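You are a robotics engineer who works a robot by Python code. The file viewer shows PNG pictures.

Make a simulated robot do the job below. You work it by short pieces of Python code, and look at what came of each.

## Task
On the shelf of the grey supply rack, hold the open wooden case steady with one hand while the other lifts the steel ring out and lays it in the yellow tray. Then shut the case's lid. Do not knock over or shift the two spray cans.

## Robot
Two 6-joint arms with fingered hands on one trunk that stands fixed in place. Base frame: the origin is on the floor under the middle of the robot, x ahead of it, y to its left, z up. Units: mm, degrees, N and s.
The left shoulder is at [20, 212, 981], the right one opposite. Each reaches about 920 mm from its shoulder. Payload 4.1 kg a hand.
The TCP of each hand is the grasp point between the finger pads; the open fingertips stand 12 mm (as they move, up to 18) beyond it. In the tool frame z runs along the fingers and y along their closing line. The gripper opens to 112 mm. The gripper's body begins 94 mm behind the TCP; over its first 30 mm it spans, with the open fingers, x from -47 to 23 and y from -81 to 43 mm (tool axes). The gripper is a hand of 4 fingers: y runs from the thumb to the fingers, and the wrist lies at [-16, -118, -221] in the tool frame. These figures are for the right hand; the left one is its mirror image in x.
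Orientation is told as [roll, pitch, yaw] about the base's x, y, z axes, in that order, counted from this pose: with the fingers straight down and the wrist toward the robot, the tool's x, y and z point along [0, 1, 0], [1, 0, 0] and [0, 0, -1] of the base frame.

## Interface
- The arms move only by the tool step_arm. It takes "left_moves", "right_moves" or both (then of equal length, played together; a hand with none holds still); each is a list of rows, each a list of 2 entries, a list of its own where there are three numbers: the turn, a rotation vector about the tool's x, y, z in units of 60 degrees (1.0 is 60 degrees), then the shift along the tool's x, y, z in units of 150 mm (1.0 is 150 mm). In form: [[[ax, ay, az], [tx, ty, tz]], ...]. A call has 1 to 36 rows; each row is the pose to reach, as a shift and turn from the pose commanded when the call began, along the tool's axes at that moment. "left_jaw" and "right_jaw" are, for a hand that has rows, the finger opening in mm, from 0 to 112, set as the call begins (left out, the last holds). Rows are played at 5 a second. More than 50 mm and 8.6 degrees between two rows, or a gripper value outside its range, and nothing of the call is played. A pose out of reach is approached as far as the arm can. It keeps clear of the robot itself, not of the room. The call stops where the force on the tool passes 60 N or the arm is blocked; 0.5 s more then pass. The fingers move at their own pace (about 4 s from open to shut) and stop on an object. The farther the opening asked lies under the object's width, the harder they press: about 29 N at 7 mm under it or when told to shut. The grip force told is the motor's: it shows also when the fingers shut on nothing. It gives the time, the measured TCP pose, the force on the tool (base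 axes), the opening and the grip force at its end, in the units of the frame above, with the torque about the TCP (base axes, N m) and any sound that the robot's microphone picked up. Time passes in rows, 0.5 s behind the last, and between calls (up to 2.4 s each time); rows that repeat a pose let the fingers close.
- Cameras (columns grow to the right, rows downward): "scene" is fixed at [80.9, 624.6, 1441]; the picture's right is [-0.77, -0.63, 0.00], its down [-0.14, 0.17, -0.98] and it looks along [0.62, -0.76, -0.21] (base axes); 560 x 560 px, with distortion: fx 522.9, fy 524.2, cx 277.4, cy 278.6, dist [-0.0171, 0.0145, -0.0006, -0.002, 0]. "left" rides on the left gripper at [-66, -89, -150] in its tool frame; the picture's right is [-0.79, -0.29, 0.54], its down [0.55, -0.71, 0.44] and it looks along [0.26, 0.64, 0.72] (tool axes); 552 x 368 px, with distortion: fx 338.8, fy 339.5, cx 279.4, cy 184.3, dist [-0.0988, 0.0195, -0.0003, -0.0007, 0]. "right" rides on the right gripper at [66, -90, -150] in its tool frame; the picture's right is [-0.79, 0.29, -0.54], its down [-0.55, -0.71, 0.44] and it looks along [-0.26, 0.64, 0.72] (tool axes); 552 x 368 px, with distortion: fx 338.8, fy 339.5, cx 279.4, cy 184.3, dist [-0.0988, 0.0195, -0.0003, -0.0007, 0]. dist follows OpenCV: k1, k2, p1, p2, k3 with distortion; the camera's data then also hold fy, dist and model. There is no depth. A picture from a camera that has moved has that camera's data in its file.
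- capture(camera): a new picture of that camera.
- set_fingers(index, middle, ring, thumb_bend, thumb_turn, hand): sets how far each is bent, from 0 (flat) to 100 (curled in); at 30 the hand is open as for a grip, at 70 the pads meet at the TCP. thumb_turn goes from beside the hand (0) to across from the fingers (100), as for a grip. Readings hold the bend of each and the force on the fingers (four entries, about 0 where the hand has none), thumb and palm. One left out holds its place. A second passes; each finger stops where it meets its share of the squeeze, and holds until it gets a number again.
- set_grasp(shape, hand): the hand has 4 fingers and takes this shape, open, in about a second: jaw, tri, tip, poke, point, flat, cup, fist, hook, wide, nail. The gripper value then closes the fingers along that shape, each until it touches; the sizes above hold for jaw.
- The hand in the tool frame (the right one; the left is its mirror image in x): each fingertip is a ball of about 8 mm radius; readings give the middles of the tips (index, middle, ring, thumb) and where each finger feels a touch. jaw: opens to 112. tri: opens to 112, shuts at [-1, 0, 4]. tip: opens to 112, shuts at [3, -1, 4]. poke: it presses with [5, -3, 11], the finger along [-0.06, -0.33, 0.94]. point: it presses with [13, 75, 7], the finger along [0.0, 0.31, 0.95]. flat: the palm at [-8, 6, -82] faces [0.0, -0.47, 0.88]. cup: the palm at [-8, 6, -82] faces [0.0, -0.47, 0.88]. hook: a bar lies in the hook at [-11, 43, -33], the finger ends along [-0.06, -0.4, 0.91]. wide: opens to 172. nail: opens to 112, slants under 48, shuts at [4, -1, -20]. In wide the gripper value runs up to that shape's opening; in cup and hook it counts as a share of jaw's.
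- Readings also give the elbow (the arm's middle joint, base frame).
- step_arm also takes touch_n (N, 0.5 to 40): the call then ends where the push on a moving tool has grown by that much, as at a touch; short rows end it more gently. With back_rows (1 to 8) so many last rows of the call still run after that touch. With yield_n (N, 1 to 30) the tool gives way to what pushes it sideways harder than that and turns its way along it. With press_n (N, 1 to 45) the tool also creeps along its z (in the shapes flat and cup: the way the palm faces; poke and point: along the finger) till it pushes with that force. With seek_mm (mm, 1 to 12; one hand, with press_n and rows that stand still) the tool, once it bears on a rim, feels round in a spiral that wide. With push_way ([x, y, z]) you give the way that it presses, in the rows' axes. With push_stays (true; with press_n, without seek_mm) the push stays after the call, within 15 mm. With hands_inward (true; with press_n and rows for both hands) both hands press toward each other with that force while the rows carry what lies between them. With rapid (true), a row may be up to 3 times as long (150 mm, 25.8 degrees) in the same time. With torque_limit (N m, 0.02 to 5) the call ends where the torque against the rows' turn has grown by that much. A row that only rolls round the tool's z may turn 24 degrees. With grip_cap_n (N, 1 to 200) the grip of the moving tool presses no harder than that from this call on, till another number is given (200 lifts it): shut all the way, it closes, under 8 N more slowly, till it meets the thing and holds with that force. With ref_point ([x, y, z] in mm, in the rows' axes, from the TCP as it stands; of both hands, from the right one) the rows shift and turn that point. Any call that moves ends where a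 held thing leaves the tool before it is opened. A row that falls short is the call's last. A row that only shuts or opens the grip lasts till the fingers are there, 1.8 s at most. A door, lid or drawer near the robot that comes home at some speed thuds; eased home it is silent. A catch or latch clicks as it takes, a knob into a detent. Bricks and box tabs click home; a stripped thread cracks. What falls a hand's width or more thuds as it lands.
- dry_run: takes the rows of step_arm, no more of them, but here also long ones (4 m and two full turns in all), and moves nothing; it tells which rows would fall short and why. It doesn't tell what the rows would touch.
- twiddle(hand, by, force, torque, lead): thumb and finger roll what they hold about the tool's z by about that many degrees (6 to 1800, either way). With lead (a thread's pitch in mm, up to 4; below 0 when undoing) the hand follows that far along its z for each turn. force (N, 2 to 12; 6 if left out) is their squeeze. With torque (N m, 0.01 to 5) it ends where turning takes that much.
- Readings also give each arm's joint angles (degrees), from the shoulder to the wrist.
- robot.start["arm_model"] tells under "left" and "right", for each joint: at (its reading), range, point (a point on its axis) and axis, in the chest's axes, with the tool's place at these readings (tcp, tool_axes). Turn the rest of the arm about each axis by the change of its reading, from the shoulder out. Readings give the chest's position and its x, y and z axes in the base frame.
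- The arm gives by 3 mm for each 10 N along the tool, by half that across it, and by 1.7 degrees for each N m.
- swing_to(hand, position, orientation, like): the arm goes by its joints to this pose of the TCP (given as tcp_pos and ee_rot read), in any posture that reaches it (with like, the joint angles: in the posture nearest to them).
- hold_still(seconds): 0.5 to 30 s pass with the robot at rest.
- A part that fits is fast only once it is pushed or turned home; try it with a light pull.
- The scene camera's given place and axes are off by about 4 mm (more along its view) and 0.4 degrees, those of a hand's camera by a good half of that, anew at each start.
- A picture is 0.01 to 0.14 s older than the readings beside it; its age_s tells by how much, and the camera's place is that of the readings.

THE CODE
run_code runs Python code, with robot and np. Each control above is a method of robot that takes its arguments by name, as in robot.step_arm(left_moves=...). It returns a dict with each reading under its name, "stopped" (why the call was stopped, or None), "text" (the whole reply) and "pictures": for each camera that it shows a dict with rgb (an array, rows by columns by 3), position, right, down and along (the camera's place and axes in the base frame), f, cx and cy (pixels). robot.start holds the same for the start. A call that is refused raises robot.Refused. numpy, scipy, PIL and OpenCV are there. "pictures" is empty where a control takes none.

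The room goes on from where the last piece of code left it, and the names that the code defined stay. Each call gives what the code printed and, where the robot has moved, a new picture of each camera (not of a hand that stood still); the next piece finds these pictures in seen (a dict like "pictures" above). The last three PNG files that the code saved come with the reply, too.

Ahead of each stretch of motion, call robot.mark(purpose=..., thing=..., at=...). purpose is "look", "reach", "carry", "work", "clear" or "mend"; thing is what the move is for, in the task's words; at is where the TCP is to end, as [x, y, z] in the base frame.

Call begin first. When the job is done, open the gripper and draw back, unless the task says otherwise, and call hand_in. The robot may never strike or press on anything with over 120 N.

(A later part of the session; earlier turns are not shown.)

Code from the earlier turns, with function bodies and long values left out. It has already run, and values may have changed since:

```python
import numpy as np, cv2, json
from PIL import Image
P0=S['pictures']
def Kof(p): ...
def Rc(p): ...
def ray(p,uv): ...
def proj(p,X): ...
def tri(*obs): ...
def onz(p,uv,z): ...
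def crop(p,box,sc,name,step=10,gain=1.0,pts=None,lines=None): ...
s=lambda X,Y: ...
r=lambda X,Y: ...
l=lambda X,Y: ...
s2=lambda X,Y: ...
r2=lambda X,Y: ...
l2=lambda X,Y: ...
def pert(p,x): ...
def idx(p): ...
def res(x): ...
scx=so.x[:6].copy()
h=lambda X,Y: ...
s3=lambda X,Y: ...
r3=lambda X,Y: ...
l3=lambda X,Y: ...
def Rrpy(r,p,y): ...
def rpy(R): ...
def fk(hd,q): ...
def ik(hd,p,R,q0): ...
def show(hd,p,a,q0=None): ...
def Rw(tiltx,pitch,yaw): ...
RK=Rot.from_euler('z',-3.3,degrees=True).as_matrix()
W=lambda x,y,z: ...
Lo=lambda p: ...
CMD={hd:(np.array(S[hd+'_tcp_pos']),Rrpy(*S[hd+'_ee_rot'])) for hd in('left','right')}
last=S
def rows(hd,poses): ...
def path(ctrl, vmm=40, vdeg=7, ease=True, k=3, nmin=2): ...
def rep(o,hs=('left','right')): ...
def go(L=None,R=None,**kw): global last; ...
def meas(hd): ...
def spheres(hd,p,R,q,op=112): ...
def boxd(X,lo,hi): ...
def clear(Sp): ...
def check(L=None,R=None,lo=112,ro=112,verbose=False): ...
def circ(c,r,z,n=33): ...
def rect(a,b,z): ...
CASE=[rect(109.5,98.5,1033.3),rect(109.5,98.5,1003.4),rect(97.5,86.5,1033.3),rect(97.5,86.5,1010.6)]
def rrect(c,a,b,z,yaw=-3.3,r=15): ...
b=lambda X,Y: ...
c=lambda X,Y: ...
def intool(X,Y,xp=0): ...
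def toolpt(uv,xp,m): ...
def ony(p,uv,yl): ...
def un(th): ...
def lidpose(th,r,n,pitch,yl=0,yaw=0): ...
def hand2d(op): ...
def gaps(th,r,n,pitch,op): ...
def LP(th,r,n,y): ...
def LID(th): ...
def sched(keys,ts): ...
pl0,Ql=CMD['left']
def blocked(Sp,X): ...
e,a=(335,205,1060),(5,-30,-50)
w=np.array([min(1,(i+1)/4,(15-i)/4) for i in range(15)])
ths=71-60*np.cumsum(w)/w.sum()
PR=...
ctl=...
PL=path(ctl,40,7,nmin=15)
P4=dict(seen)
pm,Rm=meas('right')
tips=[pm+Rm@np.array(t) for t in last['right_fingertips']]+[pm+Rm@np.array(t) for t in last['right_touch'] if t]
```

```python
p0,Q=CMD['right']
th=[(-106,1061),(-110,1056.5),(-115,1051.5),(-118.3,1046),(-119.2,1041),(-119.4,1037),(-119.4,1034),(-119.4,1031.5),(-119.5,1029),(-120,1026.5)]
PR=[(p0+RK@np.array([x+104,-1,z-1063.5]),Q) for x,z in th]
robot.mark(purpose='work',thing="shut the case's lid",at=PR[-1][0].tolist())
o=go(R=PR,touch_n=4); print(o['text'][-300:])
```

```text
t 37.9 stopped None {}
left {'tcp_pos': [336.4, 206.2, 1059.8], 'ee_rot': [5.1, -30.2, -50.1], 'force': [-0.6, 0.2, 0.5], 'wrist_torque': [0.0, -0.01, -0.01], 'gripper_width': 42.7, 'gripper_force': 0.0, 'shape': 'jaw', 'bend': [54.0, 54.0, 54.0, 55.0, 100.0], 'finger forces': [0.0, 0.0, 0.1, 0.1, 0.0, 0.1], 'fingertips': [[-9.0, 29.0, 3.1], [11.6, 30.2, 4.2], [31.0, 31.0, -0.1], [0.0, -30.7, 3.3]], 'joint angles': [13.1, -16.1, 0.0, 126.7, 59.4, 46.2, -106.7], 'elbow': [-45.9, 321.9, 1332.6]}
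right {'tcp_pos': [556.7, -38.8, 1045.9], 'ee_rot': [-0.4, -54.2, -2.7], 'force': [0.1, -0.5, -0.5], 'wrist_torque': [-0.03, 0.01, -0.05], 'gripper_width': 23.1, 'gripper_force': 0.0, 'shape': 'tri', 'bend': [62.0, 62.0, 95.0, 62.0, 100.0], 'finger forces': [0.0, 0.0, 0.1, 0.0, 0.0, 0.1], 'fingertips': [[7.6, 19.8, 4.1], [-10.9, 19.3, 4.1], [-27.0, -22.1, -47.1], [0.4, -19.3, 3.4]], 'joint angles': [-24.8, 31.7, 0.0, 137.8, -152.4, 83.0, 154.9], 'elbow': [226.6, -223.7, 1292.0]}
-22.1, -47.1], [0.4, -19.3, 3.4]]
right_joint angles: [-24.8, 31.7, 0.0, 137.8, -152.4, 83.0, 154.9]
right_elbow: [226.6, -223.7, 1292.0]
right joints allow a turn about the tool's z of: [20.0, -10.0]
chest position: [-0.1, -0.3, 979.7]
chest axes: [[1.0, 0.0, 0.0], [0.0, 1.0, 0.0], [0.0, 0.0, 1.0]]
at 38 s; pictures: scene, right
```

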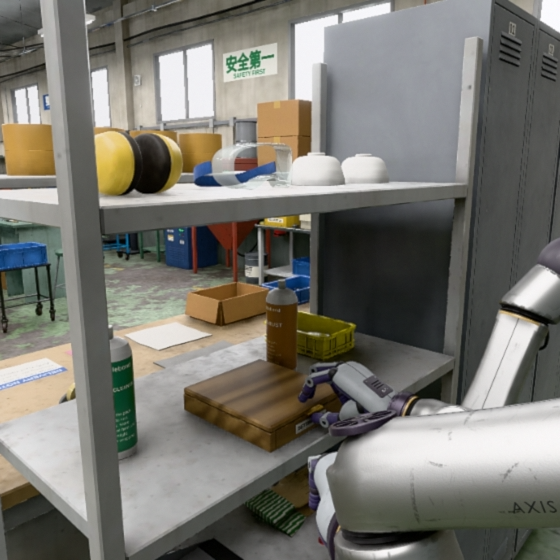

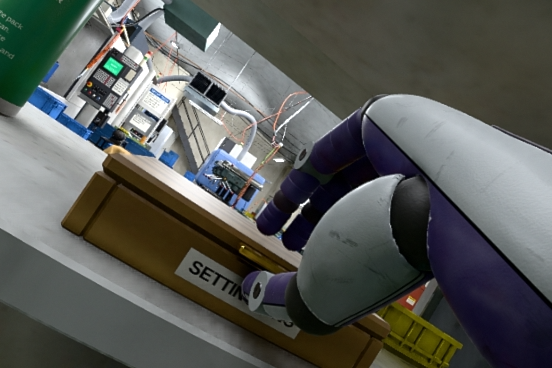

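```python
p0,Q=CMD['right']
ctl=[(p0,Q),(p0+RK@[-35,0,0],Q),(p0+RK@[-60,-15,35],Rrpy(0,-48,-6)),(np.array([440,-110,1150.]),Rrpy(0,-32,-12))]
PR=path(ctl,18,5); PL=[CMD['left']]*len(PR)
print([Lo(p+Q_@[0,-19.5,3.5]).round() for p,Q_ in PR[:5]])
check(PL,PR,lo=112,ro=60)
d=robot.dry_run(right_moves=rows('right',PR))
if d['text'].startswith('every row'):
    robot.mark(purpose='clear',thing="the case's lid",at=PR[-1][0].tolist())
    o=go(PL,PR,left_jaw=112,right_jaw=112)
```

```text
[array([-1.260e+02, -1.000e+00,  1.027e+03]), array([-137.,   -2., 1030.]), array([-153.,   -7., 1039.]), array([-166.,  -13., 1050.]), array([-178.,  -21., 1062.])]
12 rows {'lupper': (271, 0), 'lshelf': (152, 0), 'lpostR': (671, 0), 'lpostL': (187, 0), 'lorange': (488, 0), 'lgreen': (319, 0), 'rupper': (149, 11), 'rshelf': (0, 0), 'rpostR': (335, 0), 'rpostL': (310, 0), 'rorange': (182, 0), 'rgreen': (256, 0), 'hh': (88, 1)}
every row is in reach
left fingertips at the last pose, as now bent (base frame): [[347.0, 179.0, 1071.0], [362.0, 192.0, 1073.0], [375.0, 206.0, 1078.0], [320.0, 225.0, 1041.0]]
right fingertips at the last pose, as now bent (base frame): [[459.0, -105.0, 1156.0], [455.0, -124.0, 1156.0], [391.0, -126.0, 1178.0], [425.0, -106.0, 1136.0]]
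t 40.8 stopped None {}
left {'tcp_pos': [336.3, 206.2, 1059.9], 'ee_rot': [5.1, -30.2, -50.1], 'force': [-0.3, 0.3, 0.5], 'wrist_torque': [0.01, 0.03, -0.02], 'gripper_width': 104.1, 'gripper_force': 0.0, 'shape': 'jaw', 'bend': [30.0, 31.0, 30.0, 34.0, 98.0], 'finger forces': [0.0, 0.0, 0.1, 0.0, 0.0, 0.0], 'fingertips': [[-12.7, 63.1, 4.5], [11.4, 62.8, 4.8], [34.1, 63.6, -0.2], [-0.5, -63.9, 1.9]], 'joint angles': [13.1, -16.1, 0.0, 126.7, 59.4, 46.2, -106.7], 'elbow': [-45.9, 321.9, 1332.6]}
right {'tcp_pos': [439.1, -110.2, 1149.1], 'ee_rot': [0.2, -32.1, -12.0], 'force': [-1.1, -0.7, -0.1], 'wrist_torque': [-0.01, 0.01, -0.03], 'gripper_width': 110.1, 'gripper_force': 0.1, 'shape': 'tri', 'bend': [30.0, 30.0, 94.0, 25.0, 97.0], 'finger forces': [0.0, 0.0, 0.0, 0.0, 0.0, 0.0], 'fingertips': [[12.3, 63.1, 4.4], [-10.7, 64.5, 4.3], [-27.4, -21.7, -45.4], [0.5, -64.5, 2.2]], 'joint angles': [-45.9, 0.6, 0.0, 137.1, -98.5, 61.3, 116.1], 'elbow': [48.7, -312.5, 1339.8]}
at 41 s; pictures: scene, right, left
```

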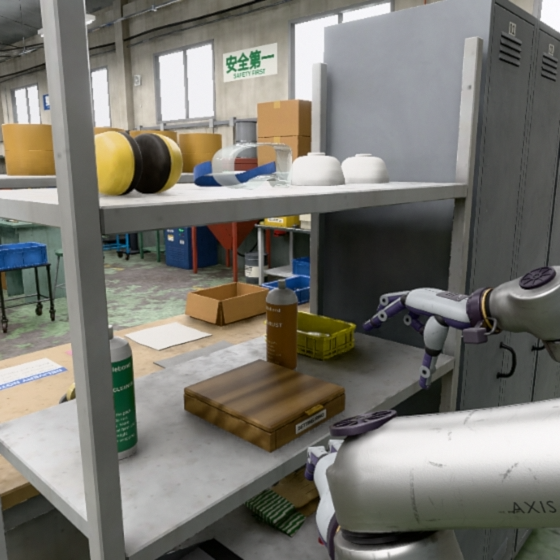

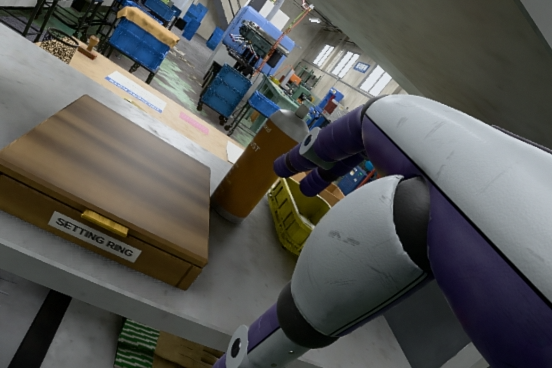

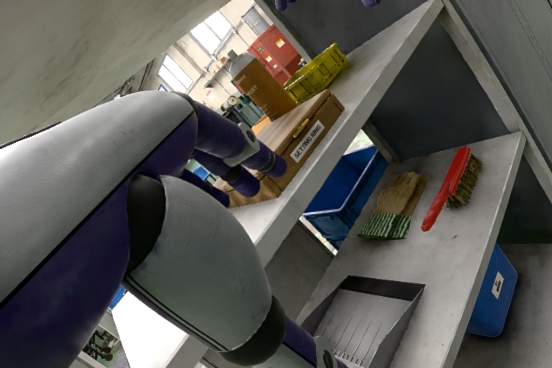

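```python
A=P0['scene']['rgb'];B=seen['scene']['rgb']
box=(95,265,375,470)
ims=[Image.fromarray((255*(x/255.)**(1/1.5)).astype(np.uint8)).crop(box).resize((1120,820),Image.BICUBIC) for x in(A,B)]
ims[0].save('c1.png');ims[1].save('c2.png')
for n,(x0,y0,x1,y1) in dict(green=(114,340,138,455),orange=(266,288,298,355),tray=(326,324,356,356),case=(292,412,328,438)).items():
    m=cv2.matchTemplate(B[y0-6:y1+6,x0-6:x1+6],A[y0:y1,x0:x1],cv2.TM_CCOEFF_NORMED);_,v,_,l_=cv2.minMaxLoc(m);print(n,np.array(l_)-6,round(v,2))
```

```text
green [0 0] 1.0
orange [0 0] 0.99
tray [0 0] 0.93
case [0 0] 0.86
at 41 s; pictures: c1.png, c2.png
```

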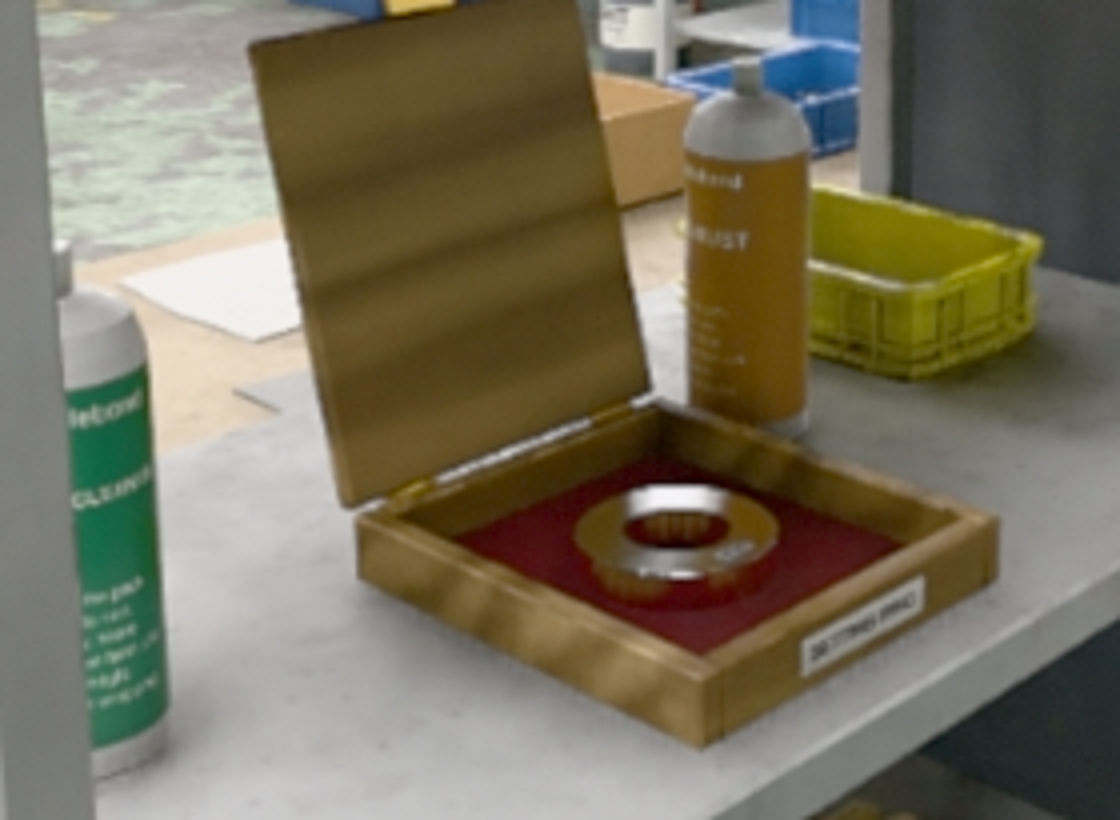

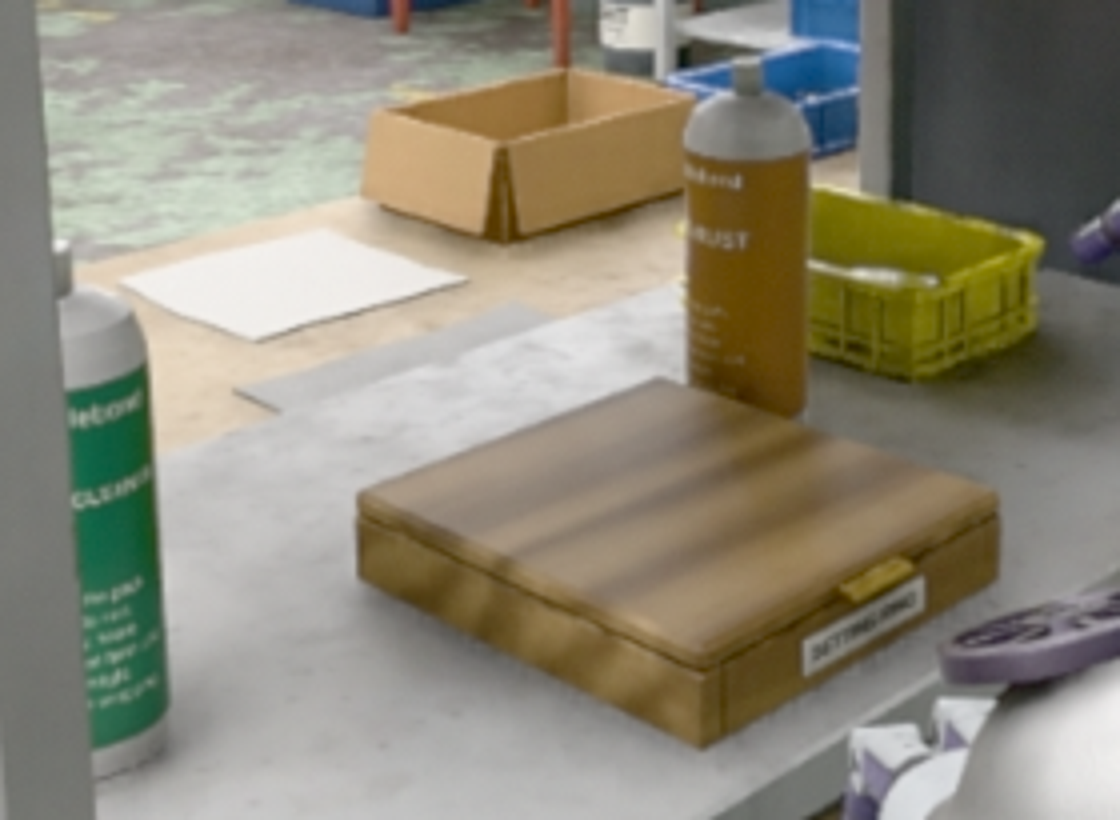

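Request:
hand_in()

```text
Handed in.
```

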